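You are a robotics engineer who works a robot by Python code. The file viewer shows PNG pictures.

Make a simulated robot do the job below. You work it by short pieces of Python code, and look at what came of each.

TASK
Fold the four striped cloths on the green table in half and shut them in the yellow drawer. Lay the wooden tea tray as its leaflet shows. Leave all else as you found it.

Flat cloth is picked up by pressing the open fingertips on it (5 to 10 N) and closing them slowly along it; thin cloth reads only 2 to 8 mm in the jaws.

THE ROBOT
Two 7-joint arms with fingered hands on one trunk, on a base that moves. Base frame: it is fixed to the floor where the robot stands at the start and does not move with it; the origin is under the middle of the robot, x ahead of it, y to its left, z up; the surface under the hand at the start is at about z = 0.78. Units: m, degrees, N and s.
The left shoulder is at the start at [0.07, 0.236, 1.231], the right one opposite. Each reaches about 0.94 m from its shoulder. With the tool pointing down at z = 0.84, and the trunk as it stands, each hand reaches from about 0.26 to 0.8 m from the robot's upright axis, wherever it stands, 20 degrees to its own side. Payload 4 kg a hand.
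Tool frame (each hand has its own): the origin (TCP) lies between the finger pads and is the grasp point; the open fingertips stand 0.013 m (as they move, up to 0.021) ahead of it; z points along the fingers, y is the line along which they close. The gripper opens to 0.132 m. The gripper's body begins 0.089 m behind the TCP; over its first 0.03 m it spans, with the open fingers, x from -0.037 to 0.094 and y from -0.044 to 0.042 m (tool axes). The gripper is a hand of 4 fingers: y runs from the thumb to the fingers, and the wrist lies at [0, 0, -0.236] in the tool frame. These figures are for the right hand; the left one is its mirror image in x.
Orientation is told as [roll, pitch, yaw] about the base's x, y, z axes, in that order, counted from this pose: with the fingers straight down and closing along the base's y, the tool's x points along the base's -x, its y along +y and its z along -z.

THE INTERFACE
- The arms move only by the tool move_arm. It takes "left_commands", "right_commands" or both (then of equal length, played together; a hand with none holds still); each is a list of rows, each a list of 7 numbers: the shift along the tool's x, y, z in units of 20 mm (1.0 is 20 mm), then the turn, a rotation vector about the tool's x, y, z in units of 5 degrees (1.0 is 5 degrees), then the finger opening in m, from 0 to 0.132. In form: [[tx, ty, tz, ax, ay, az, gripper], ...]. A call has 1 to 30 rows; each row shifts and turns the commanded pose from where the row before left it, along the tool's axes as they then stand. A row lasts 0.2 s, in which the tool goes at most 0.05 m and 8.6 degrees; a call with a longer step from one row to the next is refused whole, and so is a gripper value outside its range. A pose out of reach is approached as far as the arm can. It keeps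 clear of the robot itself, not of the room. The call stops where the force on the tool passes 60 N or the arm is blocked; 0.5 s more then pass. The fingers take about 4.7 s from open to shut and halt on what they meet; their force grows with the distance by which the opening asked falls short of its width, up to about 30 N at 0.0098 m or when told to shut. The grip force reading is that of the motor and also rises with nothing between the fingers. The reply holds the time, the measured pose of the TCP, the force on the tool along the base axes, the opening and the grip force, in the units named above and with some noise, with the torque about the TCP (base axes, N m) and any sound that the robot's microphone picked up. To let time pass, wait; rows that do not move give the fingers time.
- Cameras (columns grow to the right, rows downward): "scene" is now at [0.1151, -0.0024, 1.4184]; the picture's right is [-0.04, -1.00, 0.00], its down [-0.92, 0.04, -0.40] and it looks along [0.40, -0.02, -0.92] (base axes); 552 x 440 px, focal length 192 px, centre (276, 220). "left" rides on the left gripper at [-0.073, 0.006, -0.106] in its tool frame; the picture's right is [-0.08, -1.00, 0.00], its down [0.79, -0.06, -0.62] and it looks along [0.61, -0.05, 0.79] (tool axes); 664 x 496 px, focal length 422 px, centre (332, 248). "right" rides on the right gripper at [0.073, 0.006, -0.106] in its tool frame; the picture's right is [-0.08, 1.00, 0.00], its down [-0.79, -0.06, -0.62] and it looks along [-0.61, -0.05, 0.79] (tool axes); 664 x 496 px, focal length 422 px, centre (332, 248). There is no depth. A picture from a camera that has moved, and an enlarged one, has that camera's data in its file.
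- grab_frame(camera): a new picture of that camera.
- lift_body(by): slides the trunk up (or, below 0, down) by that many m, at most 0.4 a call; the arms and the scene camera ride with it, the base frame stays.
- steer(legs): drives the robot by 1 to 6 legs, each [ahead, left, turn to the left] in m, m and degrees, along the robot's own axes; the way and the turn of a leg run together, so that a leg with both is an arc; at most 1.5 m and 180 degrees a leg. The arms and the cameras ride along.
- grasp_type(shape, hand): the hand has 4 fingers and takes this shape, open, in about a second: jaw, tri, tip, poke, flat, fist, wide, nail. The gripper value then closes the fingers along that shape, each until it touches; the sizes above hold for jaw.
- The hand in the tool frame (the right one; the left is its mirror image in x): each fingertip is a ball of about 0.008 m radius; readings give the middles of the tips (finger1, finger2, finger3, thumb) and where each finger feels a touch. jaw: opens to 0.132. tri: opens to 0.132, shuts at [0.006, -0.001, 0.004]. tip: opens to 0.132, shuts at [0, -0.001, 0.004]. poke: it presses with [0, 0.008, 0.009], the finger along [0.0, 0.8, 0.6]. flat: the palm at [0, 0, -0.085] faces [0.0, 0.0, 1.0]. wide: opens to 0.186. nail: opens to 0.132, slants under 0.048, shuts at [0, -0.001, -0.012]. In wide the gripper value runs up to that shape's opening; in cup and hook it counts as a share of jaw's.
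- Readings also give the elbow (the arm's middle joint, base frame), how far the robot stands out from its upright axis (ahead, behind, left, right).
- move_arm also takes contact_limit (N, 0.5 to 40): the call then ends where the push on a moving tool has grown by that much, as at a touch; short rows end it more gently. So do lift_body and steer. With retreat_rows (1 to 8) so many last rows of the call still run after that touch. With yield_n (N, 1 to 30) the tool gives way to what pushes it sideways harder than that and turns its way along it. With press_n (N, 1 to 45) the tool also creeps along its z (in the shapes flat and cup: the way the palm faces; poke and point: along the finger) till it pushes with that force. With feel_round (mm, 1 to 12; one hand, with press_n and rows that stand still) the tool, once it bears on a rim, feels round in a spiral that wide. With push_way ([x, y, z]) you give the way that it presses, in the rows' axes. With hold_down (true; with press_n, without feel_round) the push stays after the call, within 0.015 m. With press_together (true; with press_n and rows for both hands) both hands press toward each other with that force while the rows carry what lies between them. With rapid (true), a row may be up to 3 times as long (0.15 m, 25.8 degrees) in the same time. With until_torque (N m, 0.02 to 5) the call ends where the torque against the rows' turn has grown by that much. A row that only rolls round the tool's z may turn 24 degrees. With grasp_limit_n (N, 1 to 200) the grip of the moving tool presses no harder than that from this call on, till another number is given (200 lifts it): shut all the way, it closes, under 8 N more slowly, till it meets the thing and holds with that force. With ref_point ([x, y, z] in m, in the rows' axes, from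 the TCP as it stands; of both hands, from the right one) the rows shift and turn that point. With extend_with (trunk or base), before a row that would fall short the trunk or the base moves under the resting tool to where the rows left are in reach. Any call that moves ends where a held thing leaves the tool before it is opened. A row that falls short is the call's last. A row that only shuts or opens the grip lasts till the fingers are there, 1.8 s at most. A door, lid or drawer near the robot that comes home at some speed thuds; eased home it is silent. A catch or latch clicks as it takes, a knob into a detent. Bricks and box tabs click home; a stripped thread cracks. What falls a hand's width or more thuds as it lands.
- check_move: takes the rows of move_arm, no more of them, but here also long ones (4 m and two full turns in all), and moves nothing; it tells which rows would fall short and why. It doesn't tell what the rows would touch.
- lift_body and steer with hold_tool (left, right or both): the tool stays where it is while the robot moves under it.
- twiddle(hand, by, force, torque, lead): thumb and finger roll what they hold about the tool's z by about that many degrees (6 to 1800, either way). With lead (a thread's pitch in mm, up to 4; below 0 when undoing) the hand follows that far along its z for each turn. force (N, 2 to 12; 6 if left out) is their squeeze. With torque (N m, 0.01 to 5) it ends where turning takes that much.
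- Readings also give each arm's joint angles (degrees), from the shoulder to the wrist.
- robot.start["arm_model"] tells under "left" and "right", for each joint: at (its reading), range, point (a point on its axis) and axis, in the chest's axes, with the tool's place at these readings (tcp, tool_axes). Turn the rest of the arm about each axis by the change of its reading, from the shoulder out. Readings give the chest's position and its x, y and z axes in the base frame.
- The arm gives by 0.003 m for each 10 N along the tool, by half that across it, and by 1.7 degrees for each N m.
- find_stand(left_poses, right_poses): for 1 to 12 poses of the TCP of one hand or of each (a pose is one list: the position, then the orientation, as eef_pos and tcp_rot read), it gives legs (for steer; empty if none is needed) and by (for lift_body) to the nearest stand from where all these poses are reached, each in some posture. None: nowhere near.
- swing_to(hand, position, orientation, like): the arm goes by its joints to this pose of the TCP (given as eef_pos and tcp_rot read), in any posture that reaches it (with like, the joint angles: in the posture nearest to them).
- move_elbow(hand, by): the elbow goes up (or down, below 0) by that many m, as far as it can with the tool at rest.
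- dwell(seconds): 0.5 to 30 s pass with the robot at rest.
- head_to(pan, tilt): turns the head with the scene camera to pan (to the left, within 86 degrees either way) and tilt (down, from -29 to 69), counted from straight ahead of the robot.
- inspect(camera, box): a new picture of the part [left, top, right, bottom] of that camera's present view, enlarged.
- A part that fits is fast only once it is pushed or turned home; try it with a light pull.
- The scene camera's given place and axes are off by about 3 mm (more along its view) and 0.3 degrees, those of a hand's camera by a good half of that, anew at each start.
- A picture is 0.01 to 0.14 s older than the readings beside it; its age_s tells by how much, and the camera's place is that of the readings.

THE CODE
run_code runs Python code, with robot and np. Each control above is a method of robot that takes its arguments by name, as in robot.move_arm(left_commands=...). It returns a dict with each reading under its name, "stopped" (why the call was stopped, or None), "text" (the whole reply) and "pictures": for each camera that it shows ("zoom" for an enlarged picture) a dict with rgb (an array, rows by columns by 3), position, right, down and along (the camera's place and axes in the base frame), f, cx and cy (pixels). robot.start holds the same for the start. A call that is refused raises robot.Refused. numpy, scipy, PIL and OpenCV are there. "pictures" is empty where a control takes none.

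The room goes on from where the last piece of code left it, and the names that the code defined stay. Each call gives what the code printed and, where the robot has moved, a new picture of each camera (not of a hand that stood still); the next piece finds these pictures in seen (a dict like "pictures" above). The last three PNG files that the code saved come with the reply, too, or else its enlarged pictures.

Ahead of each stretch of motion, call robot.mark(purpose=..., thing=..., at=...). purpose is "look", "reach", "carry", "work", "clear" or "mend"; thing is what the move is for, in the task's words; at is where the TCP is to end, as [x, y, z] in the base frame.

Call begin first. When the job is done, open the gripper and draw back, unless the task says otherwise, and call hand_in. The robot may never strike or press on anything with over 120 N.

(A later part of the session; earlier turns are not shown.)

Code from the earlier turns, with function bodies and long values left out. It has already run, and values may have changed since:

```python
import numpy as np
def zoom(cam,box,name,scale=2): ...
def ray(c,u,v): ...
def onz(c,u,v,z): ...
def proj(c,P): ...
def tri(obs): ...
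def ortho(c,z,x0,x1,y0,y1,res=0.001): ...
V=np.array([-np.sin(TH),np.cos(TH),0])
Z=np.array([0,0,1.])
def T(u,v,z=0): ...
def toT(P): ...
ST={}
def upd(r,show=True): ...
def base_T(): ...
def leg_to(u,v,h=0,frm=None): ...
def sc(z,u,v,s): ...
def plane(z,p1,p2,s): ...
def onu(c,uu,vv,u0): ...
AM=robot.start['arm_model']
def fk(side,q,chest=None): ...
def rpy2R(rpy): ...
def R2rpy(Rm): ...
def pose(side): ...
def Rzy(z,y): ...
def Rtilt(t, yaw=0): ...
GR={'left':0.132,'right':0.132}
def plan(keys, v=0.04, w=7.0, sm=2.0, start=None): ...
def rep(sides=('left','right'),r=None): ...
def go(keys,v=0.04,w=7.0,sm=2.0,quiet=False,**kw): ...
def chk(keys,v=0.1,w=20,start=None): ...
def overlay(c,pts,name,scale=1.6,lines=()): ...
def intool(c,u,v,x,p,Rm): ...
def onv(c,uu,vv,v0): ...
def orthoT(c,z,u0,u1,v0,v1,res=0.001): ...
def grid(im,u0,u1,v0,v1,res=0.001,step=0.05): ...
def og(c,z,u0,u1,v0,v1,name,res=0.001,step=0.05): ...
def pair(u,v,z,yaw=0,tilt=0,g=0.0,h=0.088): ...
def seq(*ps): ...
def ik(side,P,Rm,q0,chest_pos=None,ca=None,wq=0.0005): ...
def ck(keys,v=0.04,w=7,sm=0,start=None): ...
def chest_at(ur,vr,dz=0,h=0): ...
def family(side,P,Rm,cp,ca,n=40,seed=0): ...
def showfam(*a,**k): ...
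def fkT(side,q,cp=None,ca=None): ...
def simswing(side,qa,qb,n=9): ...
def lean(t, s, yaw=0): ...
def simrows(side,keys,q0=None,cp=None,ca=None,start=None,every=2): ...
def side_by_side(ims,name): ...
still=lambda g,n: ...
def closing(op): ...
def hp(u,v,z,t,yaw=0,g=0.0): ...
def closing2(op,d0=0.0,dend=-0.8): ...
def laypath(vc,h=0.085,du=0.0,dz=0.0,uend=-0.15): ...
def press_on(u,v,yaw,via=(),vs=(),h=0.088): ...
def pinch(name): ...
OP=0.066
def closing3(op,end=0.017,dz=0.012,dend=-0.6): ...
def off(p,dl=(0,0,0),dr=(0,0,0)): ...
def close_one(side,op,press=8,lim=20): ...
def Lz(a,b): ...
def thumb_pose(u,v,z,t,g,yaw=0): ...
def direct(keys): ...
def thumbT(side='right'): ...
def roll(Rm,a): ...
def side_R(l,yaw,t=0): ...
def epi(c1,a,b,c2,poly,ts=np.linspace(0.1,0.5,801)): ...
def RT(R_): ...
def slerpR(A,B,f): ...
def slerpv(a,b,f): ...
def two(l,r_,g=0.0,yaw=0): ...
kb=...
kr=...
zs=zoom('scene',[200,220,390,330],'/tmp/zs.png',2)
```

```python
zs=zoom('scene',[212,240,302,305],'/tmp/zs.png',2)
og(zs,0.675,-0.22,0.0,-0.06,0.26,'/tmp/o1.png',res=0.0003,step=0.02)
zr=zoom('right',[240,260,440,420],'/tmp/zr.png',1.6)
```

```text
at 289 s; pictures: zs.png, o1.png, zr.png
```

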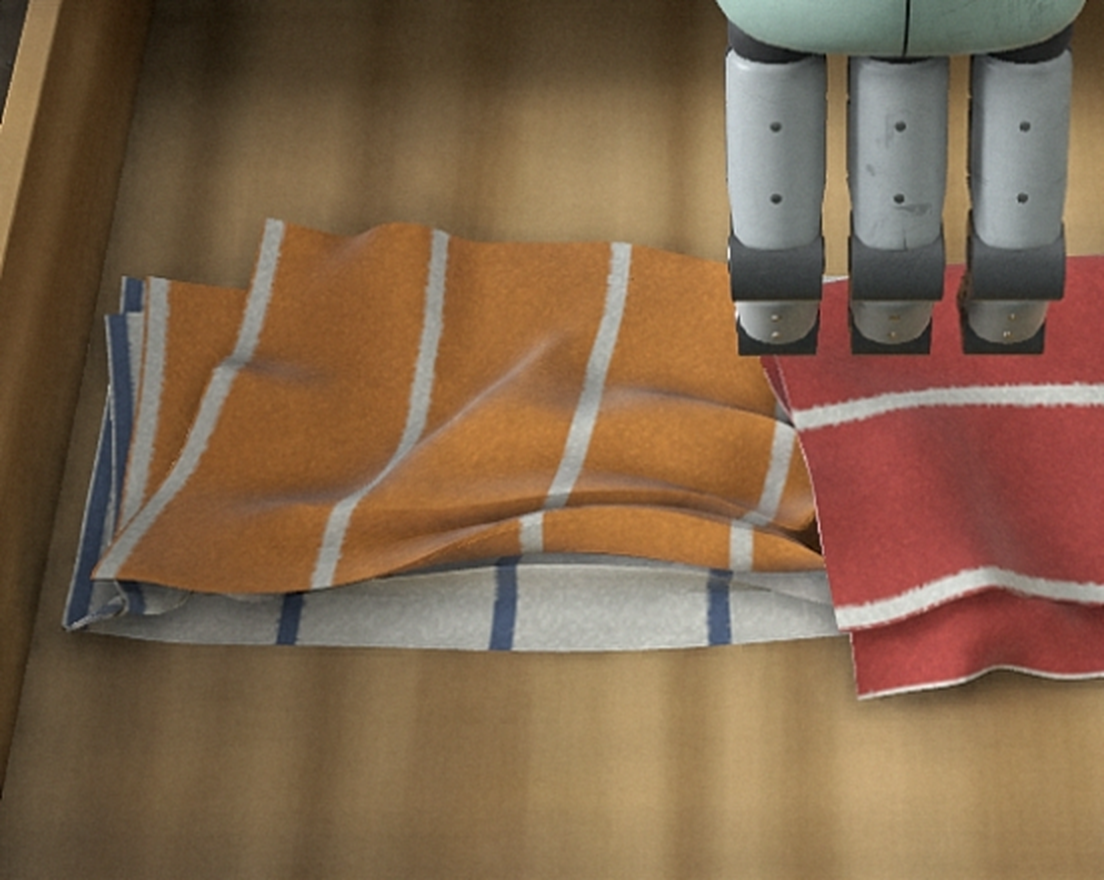

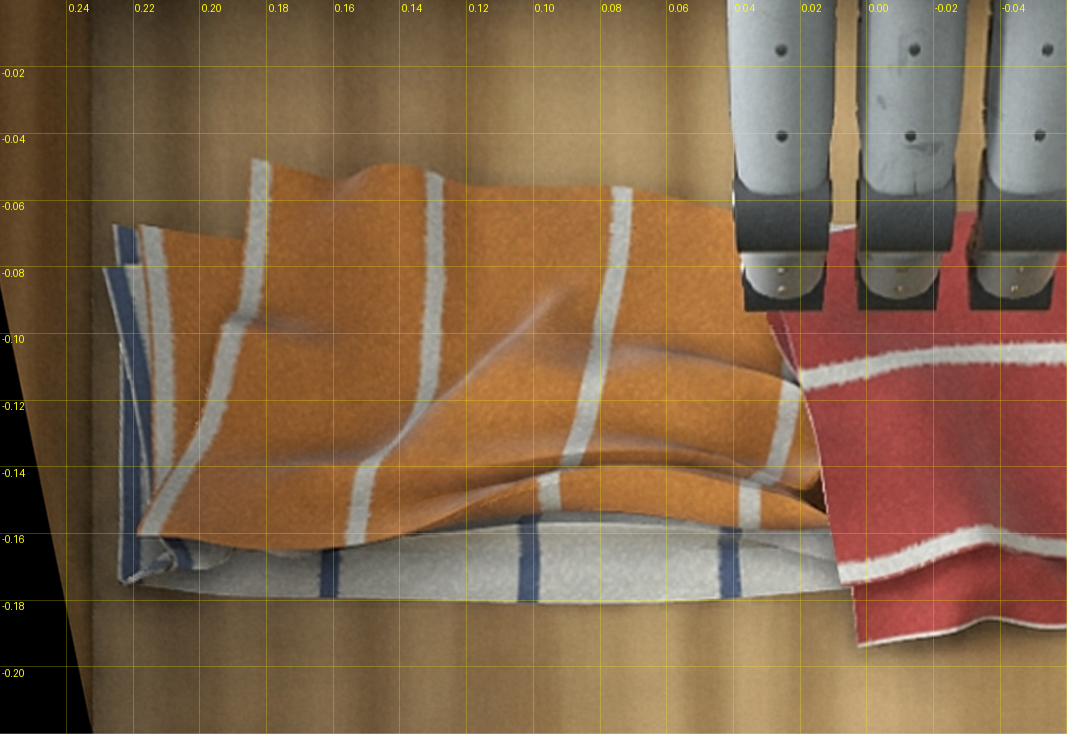

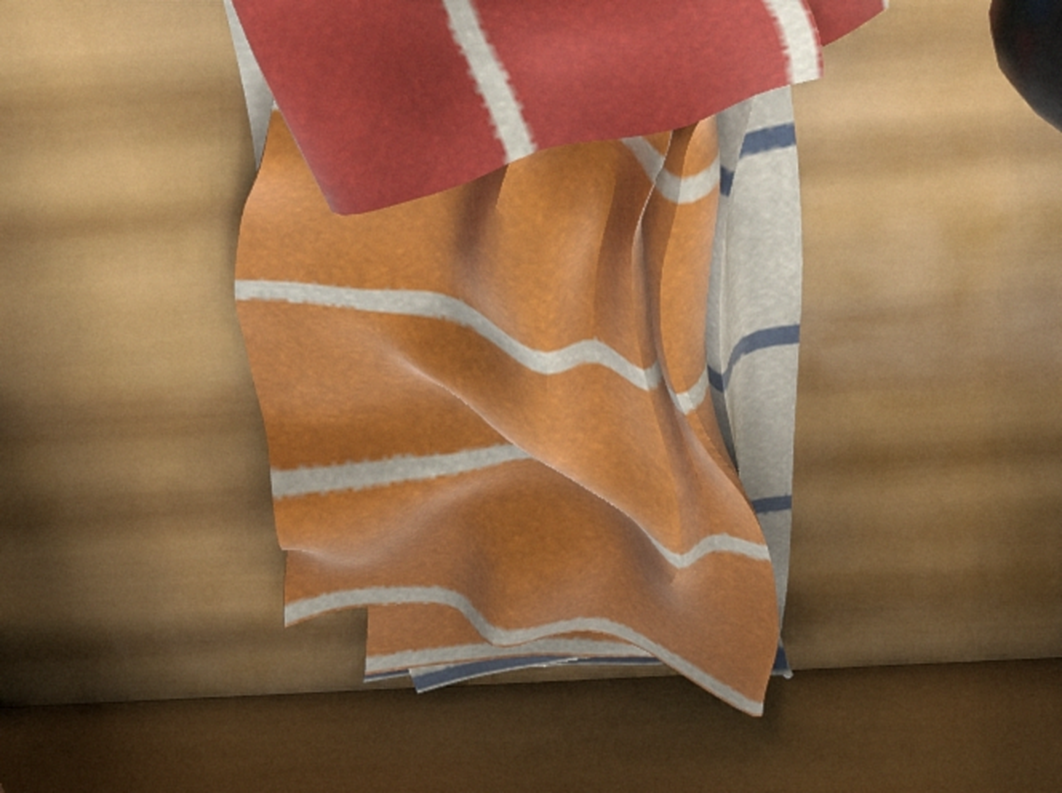

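```python
RP=lean(22,12)
k={'left':[(T(-0.085,0.10,0.83),lean(14,8),OP),(T(-0.062,0.168,0.73),RP,OP)]}
ck(k)
robot.mark(purpose='mend',thing='orange striped cloth',at=list(k['left'][-1][0]))
r=upd(robot.grasp_type(shape='poke',hand='left'));print(ST['left_fingertips'],ST['left_width'])
print([l for l in r['text'].split('\n') if 'left' in l][:12])
```

```text
7 ['every row is in reach']
[[-0.0231, 0.0094, -0.0303], [0.0004, 0.0122, -0.0284], [0.0237, 0.0092, -0.03], [0.0007, 0.0014, 0.0021]] 0.0
['left_eef_pos: [0.1099, -0.0576, 0.8803]', 'left_tcp_rot: [0.0, 0.2, 106.6]', 'left_ft_force: [-0.2, -0.2, -0.7]', 'left_torque: [0.05, -0.05, 0.01]', 'left_width: 0.0', 'left_finger_force: 0.1', 'left_shape: poke', 'left_fingertips: [[-0.0231, 0.0094, -0.0303], [0.0004, 0.0122, -0.0284], [0.0237, 0.0092, -0.03], [0.0007, 0.0014, 0.0021]]', 'left_joint angles: [117.3, 7.9, -105.7, 116.1, -67.3, 18.9, 18.4]', 'left_elbow: [0.023, 0.2049, 1.283]', 'trunk travel left (down, up): [-0.61, 0.33]']
at 291 s; pictures: scene, left
```

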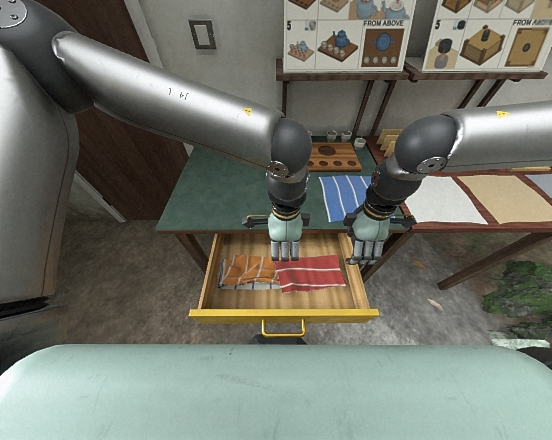

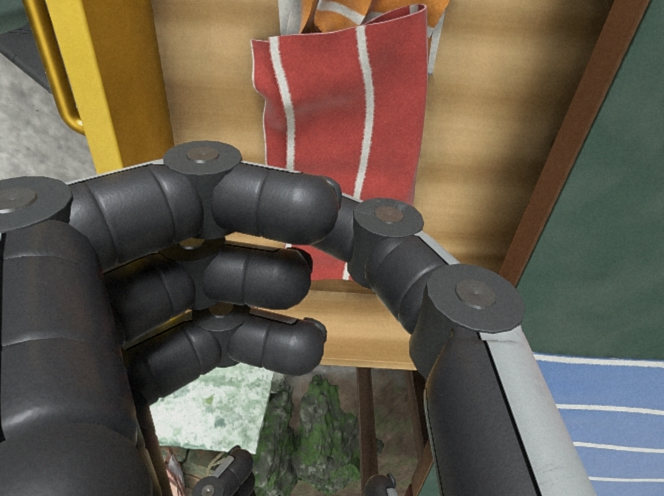

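```python
GR['left']=0.0
RP=lean(10,14)
k={'left':[(T(-0.085,0.11,0.81),lean(7,9),0.0),(T(-0.056,0.168,0.72),RP,0.0)]}
ck(k)
robot.mark(purpose='mend',thing='orange striped cloth',at=list(k['left'][-1][0]))
r=go(k,v=[0.04,0.03],sm=2)
print(ST['left_fingertips'],ST['left_shape'])
cl=robot.grab_frame(camera='left')['pictures']['left']
overlay(cl,[T(-0.042,0.186,0.662),T(-0.064,0.22,0.668)],'/tmp/o.png',1.8,lines=[[T(-0.1,0.24,0.657),T(0.0,0.24,0.657)]])
```

```text
7 ['every row is in reach']
  | left joints allow a turn about the tool's z of: [180.0, -170.0]
left T [-0.056   0.1687  0.7206] rpyT [-10.  -13.9  90.2] F [-0.6  0.1 -0.6] w 0.0 gf 0.0 q [104.1, 13.5, -129.0, 112.8, -66.8, -9.1, 4.6] elb [-0.1157  0.3161  1.1959]
t 293.0 base [-0.5239  0.0281  0.    ] chest z 1.1309
[[-0.0231, 0.0111, -0.0328], [-0.0005, 0.0118, -0.0327], [0.0221, 0.0112, -0.0329], [0.0001, 0.0001, 0.0046]] poke
at 293 s; pictures: scene, left, o.png
```

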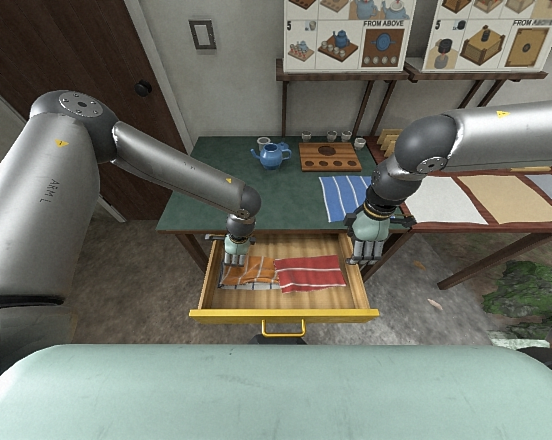

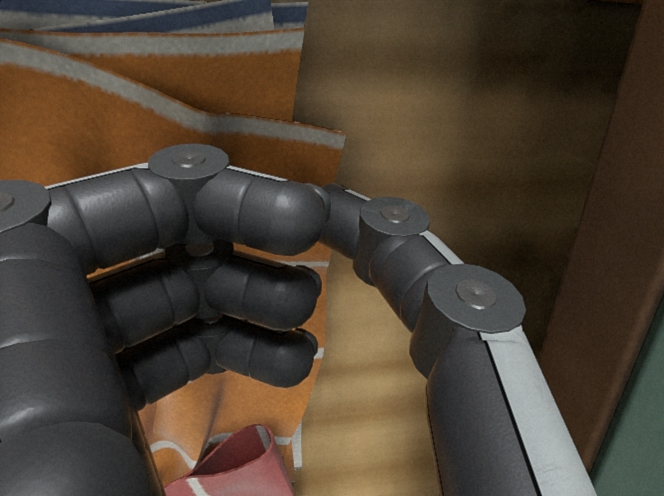

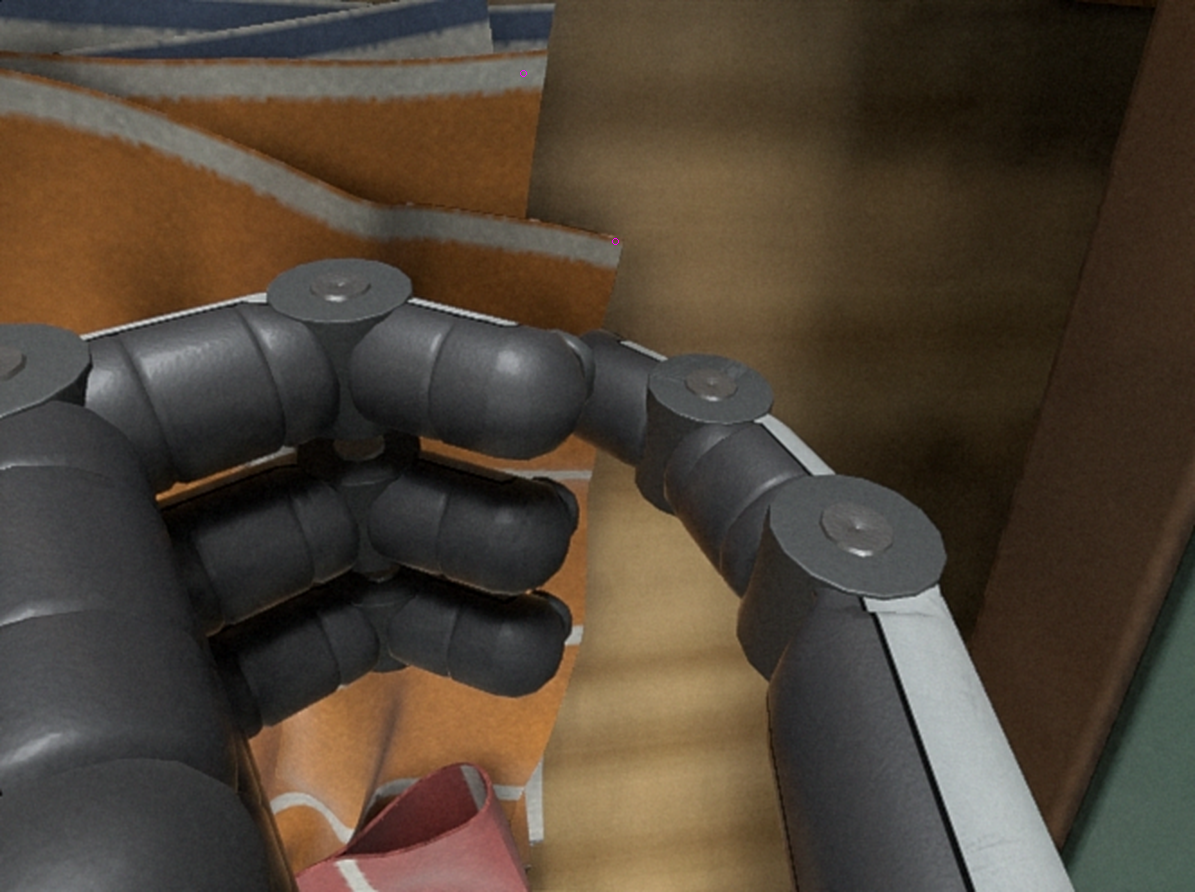

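```python
for a,b in [(546,52),(528,217),(555,5),(623,238),(605,320)]: print((a,b),toT(onz(cl,a/1.8,b/1.8,0.662)))
def tipP(u,v,z,Rm): return T(u,v,z)-Rm@np.array([0,0,0.0046])
k={'left':[(tipP(-0.0485,0.177,0.69,RP),RP,0.0),(tipP(-0.0485,0.177,0.673,RP),RP,0.0)]}
robot.mark(purpose='mend',thing='orange striped cloth',at=list(tipP(-0.0485,0.177,0.667,RP)))
r=go(k,v=[0.02,0.01],sm=1)
dn=[float(x) for x in RP.T@(-Z)]
r=upd(robot.move_arm(left_commands=still(0.0,5),press_n=3,push_way=dn));rep(['left'],r)
print(thumbT('left'))
```

```text
(546, 52) [-0.0587  0.2244  0.662 ]
(528, 217) [-0.0625  0.1912  0.662 ]
(555, 5) [-0.0569  0.233   0.662 ]
(623, 238) [-0.0403  0.1867  0.662 ]
(605, 320) [-0.0438  0.1672  0.662 ]
  | left joints allow a turn about the tool's z of: [180.0, -170.0]
left T [-0.0485  0.1767  0.6776] rpyT [-10.2 -14.1  89.8] F [-0.5 -0.5 -0.7] w 0.0 gf 0.0 q [97.1, 14.7, -129.0, 107.6, -66.6, -14.4, 0.0] elb [-0.1116  0.3232  1.153 ]
t 294.4 base [-0.5239  0.0281  0.    ] chest z 1.1305
  | left_touch: [-, -, -, [0.0059, 0.0025, 0.0154]]
  | left joints allow a turn about the tool's z of: [180.0, -180.0]
left T [-0.0488  0.1764  0.6736] rpyT [-10.3 -14.1  89.8] F [-0.2 -0.5  3.6] w 0.0 gf 0.1 q [96.5, 14.5, -129.2, 107.1, -66.3, -14.8, -0.1] elb [-0.1109  0.3221  1.15  ]
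t 295.7 base [-0.5239  0.0281  0.    ] chest z 1.1305
[-0.0481  0.1774  0.6692]
at 296 s; pictures: scene, left
```

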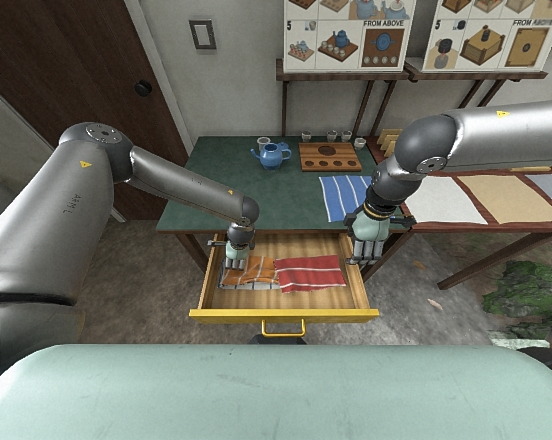

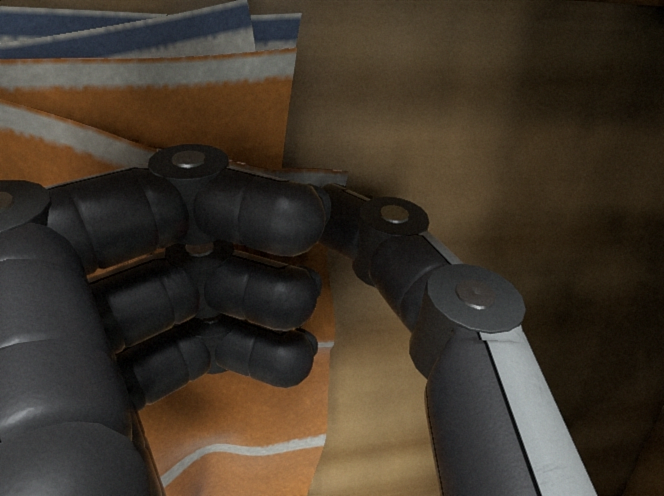

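```python
robot.mark(purpose='mend',thing='orange striped cloth',at=list(tipP(-0.0485,0.207,0.669,RP)))
dv=RP.T@(0.030*V)/0.02
fr_=np.array([0.08,0.15,0.18,0.18,0.18,0.15,0.08])
rows=[[*map(float,dv*f),0,0,0,0.0] for f in fr_]
r=upd(robot.move_arm(left_commands=rows,press_n=3,push_way=dn));rep(['left'],r)
print(thumbT('left'))
zs=zoom('scene',[212,235,312,305],'/tmp/zs.png',2)
```

```text
| left_touch: [-, -, -, [0.0059, 0.0028, 0.0141]]
  | left joints allow a turn about the tool's z of: [170.0, -180.0]
left T [-0.0484  0.2049  0.6733] rpyT [-10.3 -14.1  89.8] F [-1.  -1.7  3. ] w 0.0 gf 0.1 q [97.3, 18.9, -130.7, 109.1, -65.0, -16.4, -3.0] elb [-0.1174  0.349   1.1531]
t 297.5 base [-0.5239  0.0281  0.    ] chest z 1.1305
[-0.0475  0.2058  0.6705]
at 298 s; pictures: scene, left, zs.png
```

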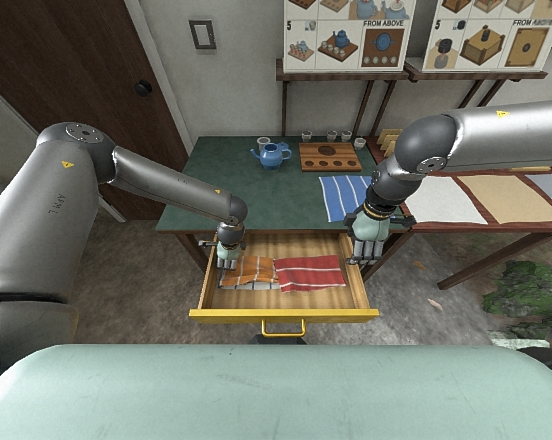

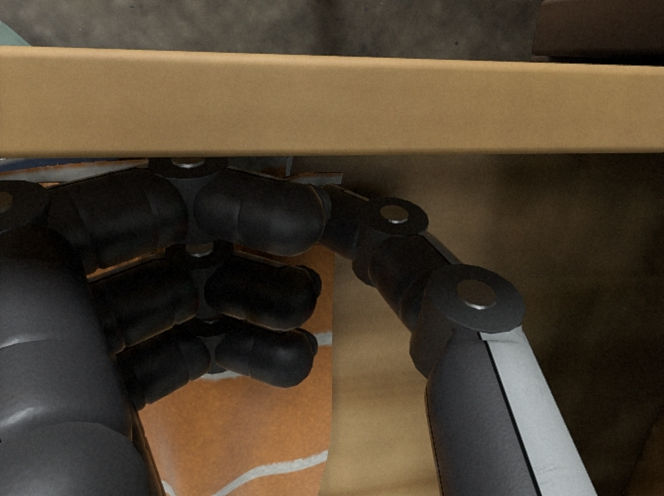

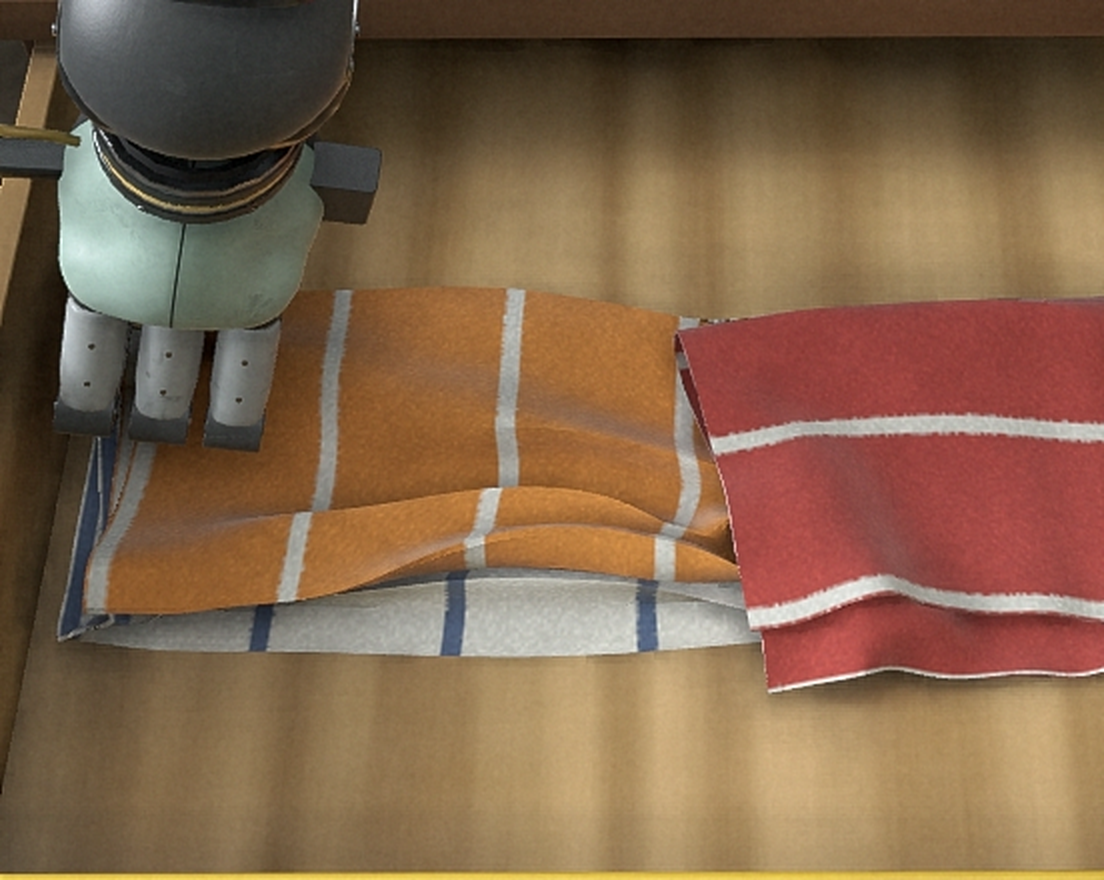

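```python
OP=0.052
pl,Rl=pose('left')
k={'left':[(pl+0.03*Z-0.004*V,RP,0.0),(T(-0.075,0.17,0.80),lean(7,8),0.0),(T(-0.06,0.06,0.89),Rtilt(0),0.0)]}
ck(k)
robot.mark(purpose='clear',thing='orange striped cloth',at=list(k['left'][-1][0]))
r=go(k,v=[0.02,0.04,0.04],sm=2)
zs=zoom('scene',[205,235,355,305],'/tmp/zs.png',2)
og(zs,0.668,-0.22,0.0,-0.26,0.26,'/tmp/o1.png',res=0.0004,step=0.02)
```

```text
7 ['every row is in reach']
  | left joints allow a turn about the tool's z of: [190.0, -170.0]
left T [-0.0597  0.0615  0.8889] rpyT [ 0.1 -0.3 90. ] F [-0.2  0.1 -0.9] w 0.0 gf 0.1 q [118.4, 15.8, -111.4, 109.4, -68.7, 21.3, 2.4] elb [-0.1474  0.3255  1.284 ]
t 299.9 base [-0.5239  0.0281  0.    ] chest z 1.1314
at 300 s; pictures: scene, left, zs.png, o1.png
```

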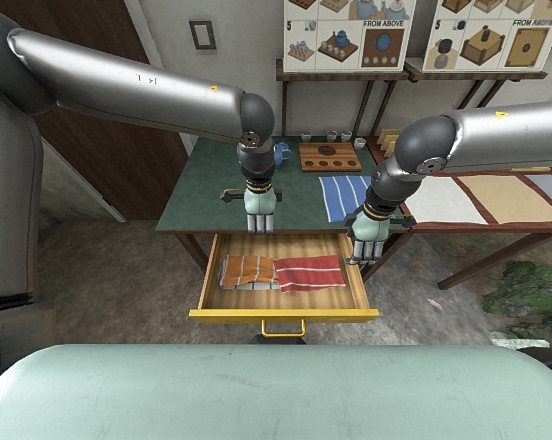

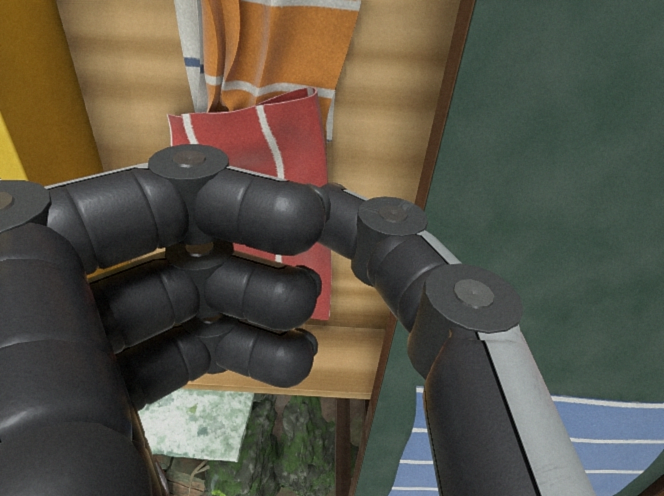

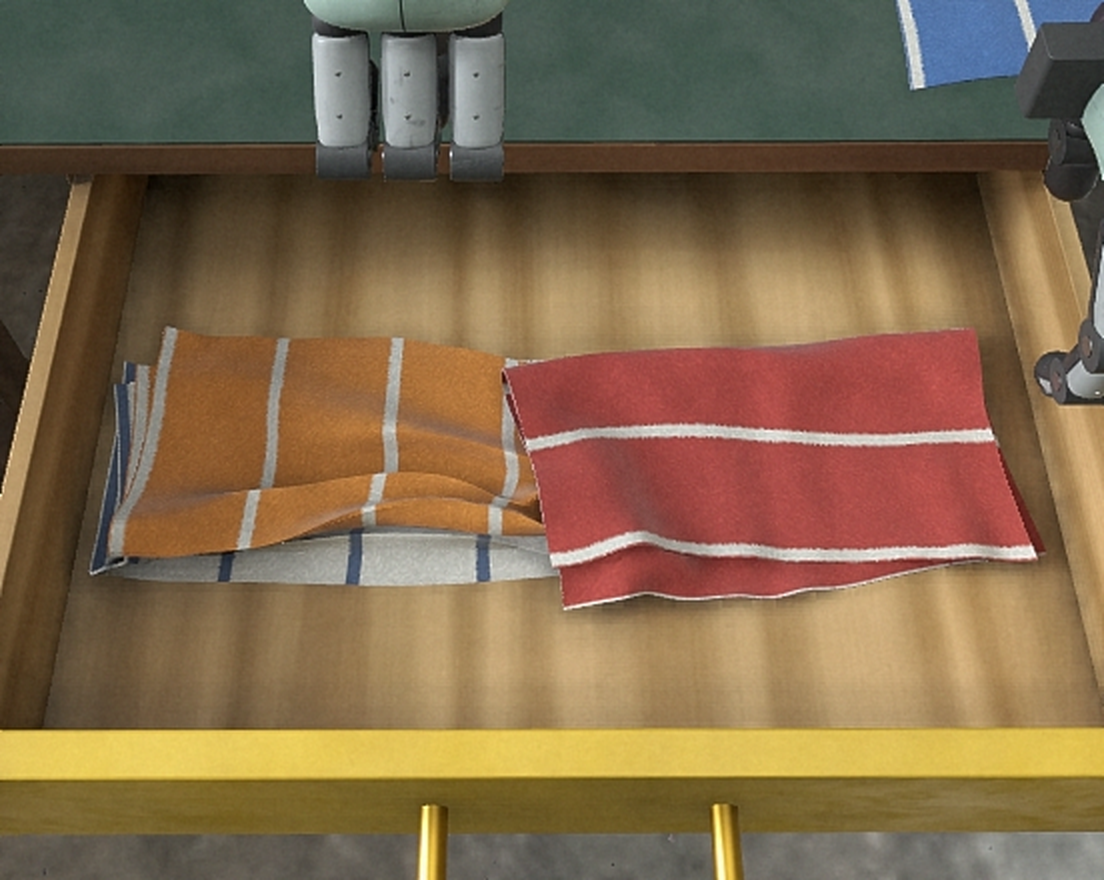

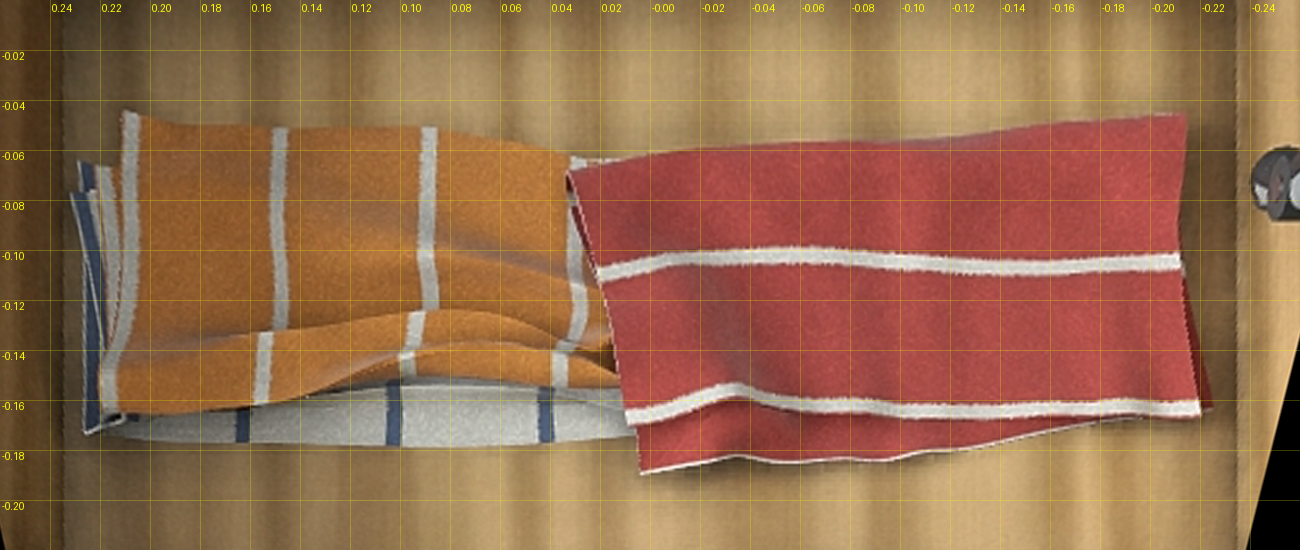

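```python
cp0=np.array(ST['chest position']);print(toT(cp0),ST['chest axes'])
for vb in (-0.20,-0.23,-0.26):
    cp=cp0+(vb-base_T()[1])*V
    print('vb',vb)
    p0=pair(-0.06,-0.26,0.89,0,0,OP)
    kk=seq(pair(0.147,-0.297,0.84,0.5,-0.4,OP),pair(0.159,-0.297,0.797,0.5,-0.4,OP),pair(0.15,-0.297,0.935,0,0,0.0),*laypath(-0.10,dz=0.012))
    for s in ('left','right'):
        st={s:(pose(s)[0]+(vb-base_T()[1])*V,pose(s)[1])}
        try: simrows(s,kk[s],cp=cp,start=st,every=4)
        except Exception as e: print('err',e)
        print()
```

```text
[-0.5196  0.0229  1.1314] [[0.9589, 0.2837, -0.0035], [-0.2837, 0.9589, 0.0008], [0.0036, 0.0003, 1.0]]
vb -0.2
err 'NoneType' object has no attribute 'T'

err 'NoneType' object has no attribute 'T'

vb -0.23
err 'NoneType' object has no attribute 'T'

err 'NoneType' object has no attribute 'T'

vb -0.26
err 'NoneType' object has no attribute 'T'

err 'NoneType' object has no attribute 'T'
at 300 s; pictures: none, as the robot has not moved
```

```python
ca0=np.array(ST['chest axes']).T
for vb in (-0.20,-0.25):
    cp=cp0+(vb-base_T()[1])*V
    print('vb',vb)
    for s in ('left','right'):
        st={s:(pose(s)[0]+(vb-base_T()[1])*V,pose(s)[1])}
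        simrows(s,kk[s],cp=cp,ca=ca0,start=st,every=3)
        print()
print(AM['left']['range'])
```

```text
vb -0.2
   [-0.0226 -0.1742  0.8801] [ 117.   12. -114.   99.  -68.   23.   -4.] 0.0
   [ 0.0887 -0.1971  0.8537] [ 111.   -2. -125.   66.  -65.   33.  -20.] 0.0
   [ 0.1575 -0.209   0.8086] [ 100.  -18. -147.   33.  -56.   54.  -26.] 0.0
   [ 0.1506 -0.209   0.9251] [ 113.  -17. -146.   38.  -62.   61.  -29.] 0.0
   [ 0.0776 -0.1319  0.9211] [ 124.    9. -128.   85.  -60.   32.  -16.] 0.0
   [-0.0015 -0.0475  0.9059] [ 131.   28. -129.  115.  -58.   15.   -9.] 0.0
   [-0.0336 -0.015   0.8284] [ 125.   35. -136.  131.  -53.  -16.   -3.] 0.0
   [-0.0841 -0.015   0.7295] [ 109.   31. -142.  134.  -47.  -41.   -0.] 0.0
   [-0.15  -0.015  0.7  ] [ 106.   30. -142.  136.  -48.  -35.    2.] 0.0

   [-0.0919 -0.4133  0.874 ] [ 122.   43. -120.  125.  -72.   15.  -11.] 0.0
   [ 0.0221 -0.3998  0.8578] [ 116.   31. -123.   99.  -69.   19.  -25.] 0.0
   [ 0.136  -0.3864  0.8417] [ 109.   14. -130.   64.  -66.   32.  -40.] 0.0
   [ 0.1556 -0.385   0.8561] [ 109.   10. -133.   56.  -67.   37.  -44.] 0.0
   [ 0.1255 -0.3581  0.9303] [ 118.   13. -127.   68.  -71.   35.  -37.] 0.0
   [ 0.0482 -0.2731  0.9154] [ 119.   15. -117.   93.  -69.   21.  -14.] 0.0
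   [-0.0292 -0.1881  0.9005] [ 119.    7. -110.  105.  -69.   12.    7.] 0.0
   [-0.0373 -0.185   0.7887] [ 109.   -1. -120.  113.  -65.  -19.   22.] 0.0
   [-0.1164 -0.185   0.7074] [ 100.   -7. -125.  116.  -65.  -26.   31.] 0.0
   [-0.15  -0.185  0.7  ] [  98.   -6. -123.  117.  -64.  -21.   30.] 0.0

vb -0.25
   [-0.0221 -0.2152  0.88  ] [ 117.   14. -115.  100.  -68.   23.   -5.] 0.0
   [ 0.0909 -0.211   0.8531] [ 111.    3. -125.   70.  -65.   31.  -22.] 0.0
   [ 0.1574 -0.209   0.8115] [ 103.   -9. -139.   43.  -60.   45.  -31.] 0.0
   [ 0.1505 -0.209   0.9274] [ 115.   -9. -139.   46.  -66.   54.  -34.] 0.0
   [ 0.0764 -0.1305  0.9208] [ 124.   17. -128.   89.  -62.   29.  -20.] 0.0
   [-0.0024 -0.0465  0.9057] [ 131.   36. -130.  116.  -61.   14.  -16.] 0.0
   [-0.0336 -0.015   0.8275] [ 125.   46. -137.  131.  -54.  -17.  -14.] 0.0
   [-0.0843 -0.015   0.7293] [ 109.   46. -144.  135.  -43.  -41.  -17.] 0.0
   [-0.15  -0.015  0.7  ] [ 107.   45. -145.  137.  -46.  -36.  -13.] 0.0

   [-0.0928 -0.4567  0.8741] [ 122.   42. -119.  126.  -71.   15.  -10.] 0.0
   [ 0.0183 -0.4236  0.8584] [ 116.   28. -121.   99.  -68.   20.  -22.] 0.0
   [ 0.1294 -0.3905  0.8426] [ 109.   10. -128.   64.  -66.   32.  -36.] 0.0
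   [ 0.156  -0.385   0.8499] [ 108.    4. -133.   53.  -66.   39.  -40.] 0.0
   [ 0.1288 -0.3618  0.9309] [ 117.    6. -127.   64.  -71.   38.  -35.] 0.0
   [ 0.0507 -0.2759  0.9159] [ 119.    8. -116.   87.  -69.   23.  -12.] 0.0
   [-0.0274 -0.1901  0.9009] [ 118.   -0. -109.   98.  -69.   14.    8.] 0.0
   [-0.0371 -0.185   0.7902] [ 109.   -9. -119.  106.  -65.  -15.   23.] 0.0
   [-0.1161 -0.185   0.7077] [ 100.  -14. -123.  108.  -65.  -21.   32.] 0.0
   [-0.15  -0.185  0.7  ] [  98.  -13. -122.  110.  -64.  -17.   31.] 0.0

[[-66.0, 170.0], [-23.0, 147.0], [-147.0, 147.0], [2.0, 144.0], [-84.0, 84.0], [-115.0, 115.0], [-172.0, 172.0]]
at 300 s; pictures: none, as the robot has not moved
```

```python
robot.mark(purpose='reach',thing='blue striped cloth',at=list(T(0.159,-0.385,0.80)))
r=upd(robot.grasp_type(shape='jaw',hand='left'));GR['left']=ST['left_width']
r=upd(robot.steer(legs=[leg_to(-0.52,-0.25,0)]));rep(r=r)
cs=robot.grab_frame(camera='scene')['pictures']['scene']
zs=zoom('scene',[220,150,370,260],'/tmp/zs.png',2)
og(zs,0.783,-0.02,0.34,-0.48,-0.10,'/tmp/o1.png',res=0.0004,step=0.02)
```

```text
left T [-0.0563 -0.2169  0.8882] rpyT [ 0.1 -0.1 89.9] F [-0.2 -0.3 -0.7] w 0.1318 gf 0.1 q [118.3, 16.0, -111.4, 109.5, -68.6, 21.2, 2.4] elb [-0.1427  0.0488  1.2841]
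right T [-0.1265 -0.4679  0.8792] rpyT [-0.2  0.2 89.9] F [-0.7  0.2 -0.2] w 0.0648 gf 0.1 q [125.0, 46.8, -118.5, 134.7, -72.5, 14.8, -5.7] elb [-0.2305 -0.723   1.2671]
t 303.2 base [-0.5198 -0.2514 -0.1   ] chest z 1.1315
at 303 s; pictures: scene, right, left, zs.png, o1.png
```

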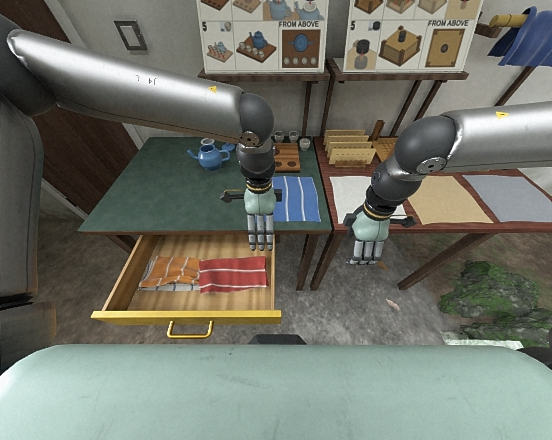

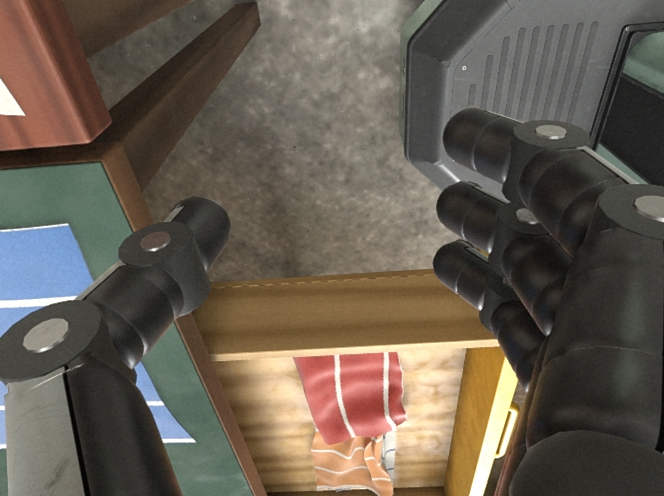

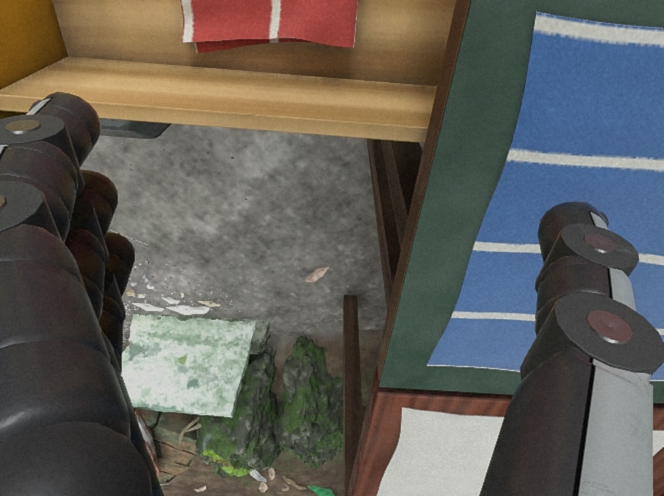

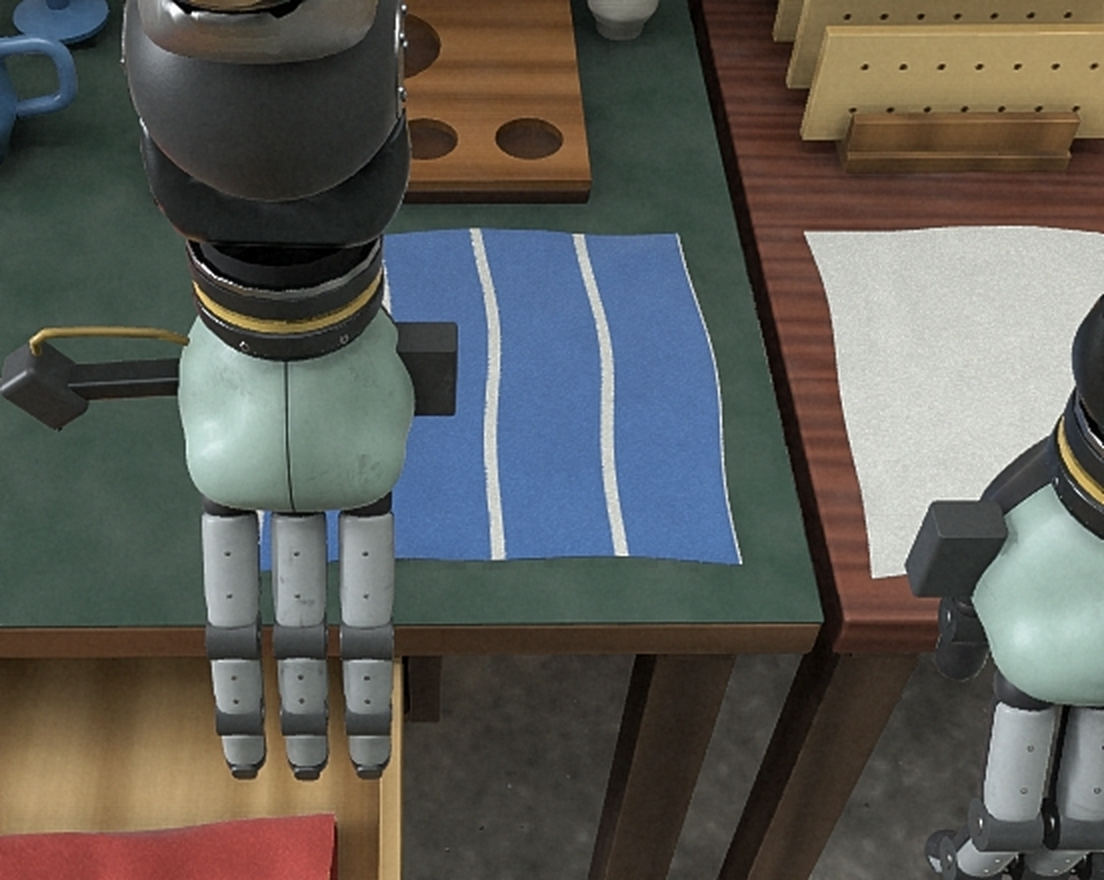

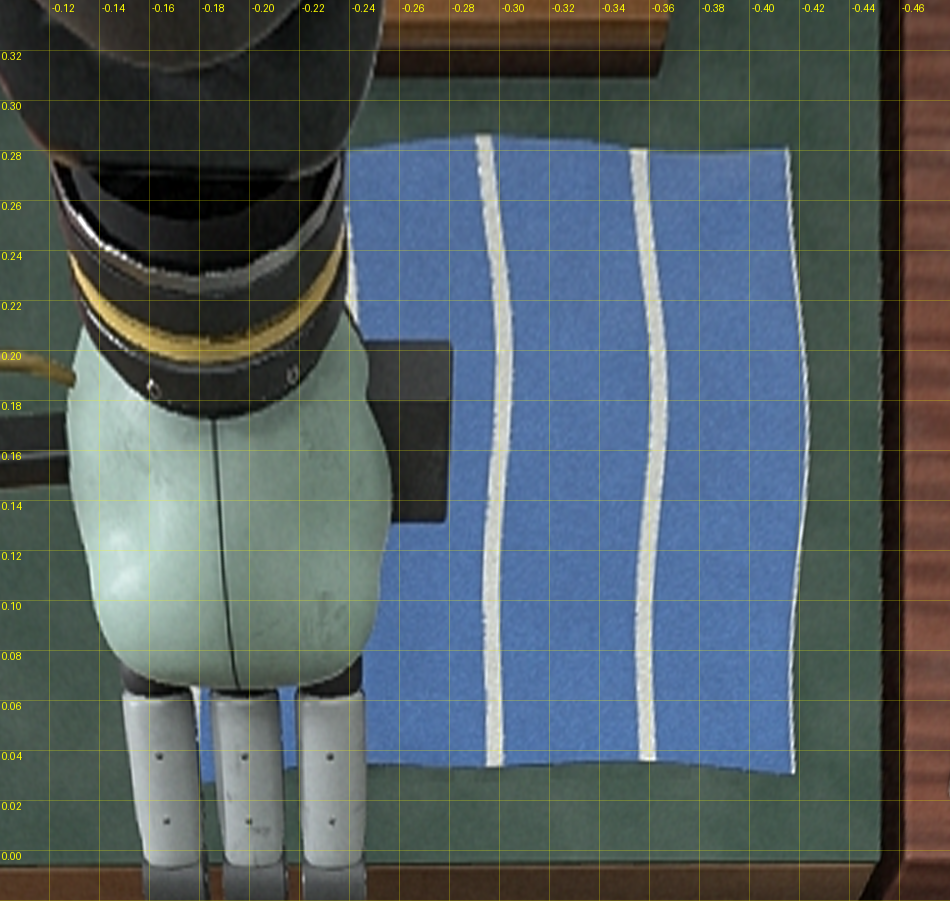

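```python
cl=seen['left'];cr=seen['right']
print('L',toT(onz(cl,535,12,0.784)),toT(onz(cl,428,366,0.784)))
print('R',toT(onz(cr,195,442,0.784)),toT(onz(cr,68,225,0.784)))
print('S',toT(onz(*sc(zs,741,563,2),0.783)),toT(onz(*sc(zs,679,235,2),0.783)))
print('table edge L',toT(onz(cl,470,0,0.780)),toT(onz(cl,380,388,0.780)),'R',toT(onz(cr,101,161,0.78)))
```

```text
L [ 0.0287 -0.1691  0.784 ] [ 0.0363 -0.423   0.784 ]
R [ 0.028  -0.1627  0.784 ] [ 0.0328 -0.413   0.784 ]
S [ 0.0314 -0.4172  0.783 ] [ 0.2796 -0.4158  0.783 ]
table edge L [ 0.     -0.1672  0.78  ] [ 0.0032 -0.4624  0.78  ] R [-0.0007 -0.4493  0.78  ]
at 303 s; pictures: none, as the robot has not moved
```

```python
robot.mark(purpose='reach',thing='blue striped cloth',at=list(T(0.158,-0.388,0.797)))
GR['left']=0.132
r=press_on(0.158,-0.300,0.5,via=[pair(0.05,-0.31,0.885,0,0,OP,0.095)],vs=[0.028])
print(ST['left_fingertips'],ST['right_fingertips'])
```

```text
| left joints allow a turn about the tool's z of: [150.0, -230.0]
  | right joints allow a turn about the tool's z of: [220.0, -140.0]
left T [ 0.1572 -0.2121  0.8045] rpyT [ 0.4 -0.1 90.4] F [-0.1  0.1 -0.6] w 0.0518 gf 0.1 q [102.0, -7.3, -133.7, 45.0, -63.5, 39.7, -32.4] elb [-0.1115 -0.0845  1.182 ]
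right T [ 0.1585 -0.3876  0.8046] rpyT [ 0.4 -0.1 90.4] F [-0.7  0.2  0.1] w 0.0518 gf 0.0 q [102.5, 6.4, -127.1, 53.5, -67.4, 30.9, -41.2] elb [-0.1062 -0.503   1.1891]
t 307.1 base [-0.5199 -0.2516 -0.1   ] chest z 1.1316
  | left joints allow a turn about the tool's z of: [150.0, -230.0]
  | right joints allow a turn about the tool's z of: [230.0, -140.0]
left T [ 0.1569 -0.2113  0.796 ] rpyT [ 0.2 -0.1 90.4] F [-0.9 -0.3  9.3] w 0.0524 gf 0.0 q [100.8, -7.5, -134.1, 44.2, -62.8, 39.3, -32.4] elb [-0.1108 -0.0858  1.1751]
right T [ 0.1581 -0.3882  0.7969] rpyT [ 0.4  0.  90.3] F [-0.  -0.7  8.7] w 0.0521 gf 0.1 q [101.4, 5.9, -127.5, 52.3, -66.9, 30.9, -41.4] elb [-0.1055 -0.5005  1.182 ]
t 308.8 base [-0.5199 -0.2516 -0.1   ] chest z 1.1316
left torque about v -0.07741025822136617
right torque about v 0.09835906935820501
[[-0.0232, 0.0345, 0.0046], [-0.0009, 0.0342, 0.0048], [0.0231, 0.0345, 0.0048], [0.0, -0.0344, 0.0028]] [[0.0234, 0.0331, 0.0049], [0.0001, 0.0337, 0.0045], [-0.0226, 0.0336, 0.0056], [0.0, -0.035, 0.0036]]
at 309 s; pictures: scene, right, left
```

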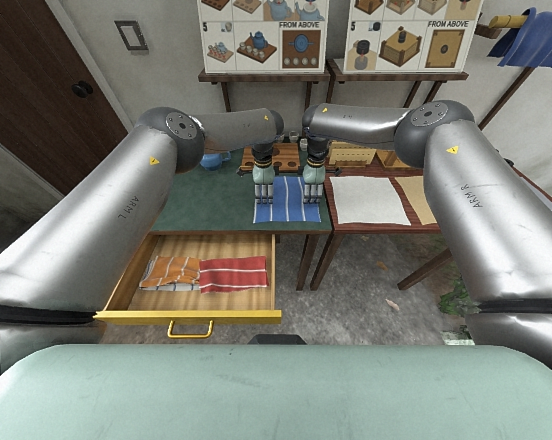

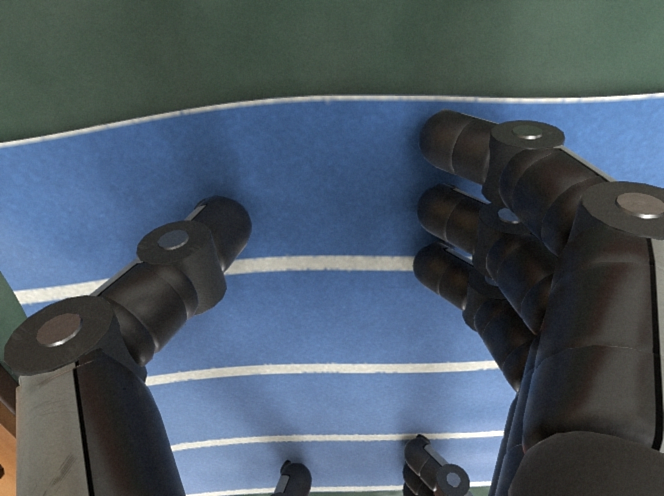

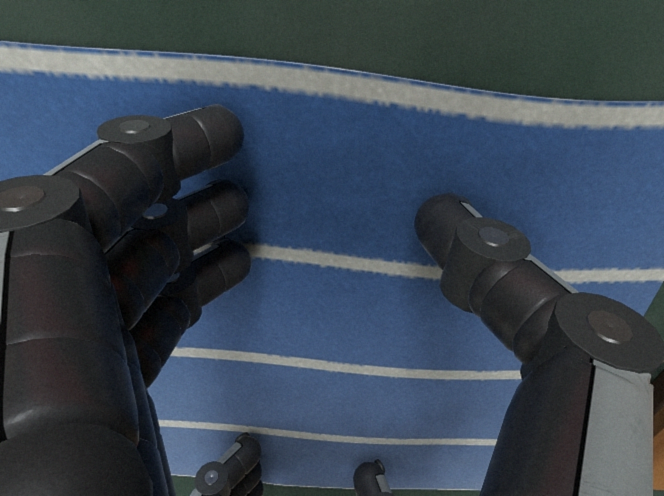

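```python
robot.mark(purpose='work',thing='blue striped cloth',at=list(pose('right')[0]))
rows=closing3(OP,0.017,0.012,-0.6)
r=upd(robot.move_arm(left_commands=rows,right_commands=rows,press_n=8,grasp_limit_n=18));rep(r=r)
for s in('left','right'): print(s,'torque about v',np.array(ST[s+'_torque'])@V,ST[s+'_fingertips'])
```

```text
STOPPED: stopped in row 8 (right hand): the held thing left the tool; the commanded pose is now the measured one
  | left joints allow a turn about the tool's z of: [150.0, -120.0]
  | right joints allow a turn about the tool's z of: [230.0, -140.0]
  | stopped in row 8 (right hand): the held thing left the tool; the commanded pose is now the measured one
left T [ 0.1522 -0.2121  0.7946] rpyT [ 1.8 -0.1 90.7] F [-2.4 -0.   2.8] w 0.0146 gf 9.4 q [100.5, -8.3, -135.1, 42.9, -63.5, 41.6, -32.9] elb [-0.1111 -0.0909  1.1718]
right T [ 0.1579 -0.3875  0.7972] rpyT [ 0.6  0.  90.4] F [0.4 0.4 5.5] w 0.0192 gf 0.0 q [101.4, 5.8, -127.6, 52.2, -67.1, 31.1, -41.6] elb [-0.1051 -0.4995  1.1819]
t 311.3 base [-0.5197 -0.2515 -0.1   ] chest z 1.1315
left torque about v 0.0642772279937343 [[-0.0231, 0.0196, 0.0045], [0.0, 0.0118, 0.0029], [0.0227, 0.0122, 0.0051], [-0.0001, -0.0061, -0.0005]]
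right torque about v -0.07493316234998046 [[0.0228, 0.0168, 0.0049], [-0.0002, 0.0173, 0.0051], [-0.0229, 0.0169, 0.0045], [-0.0003, -0.0188, 0.0033]]
at 311 s; pictures: scene, right, left
```

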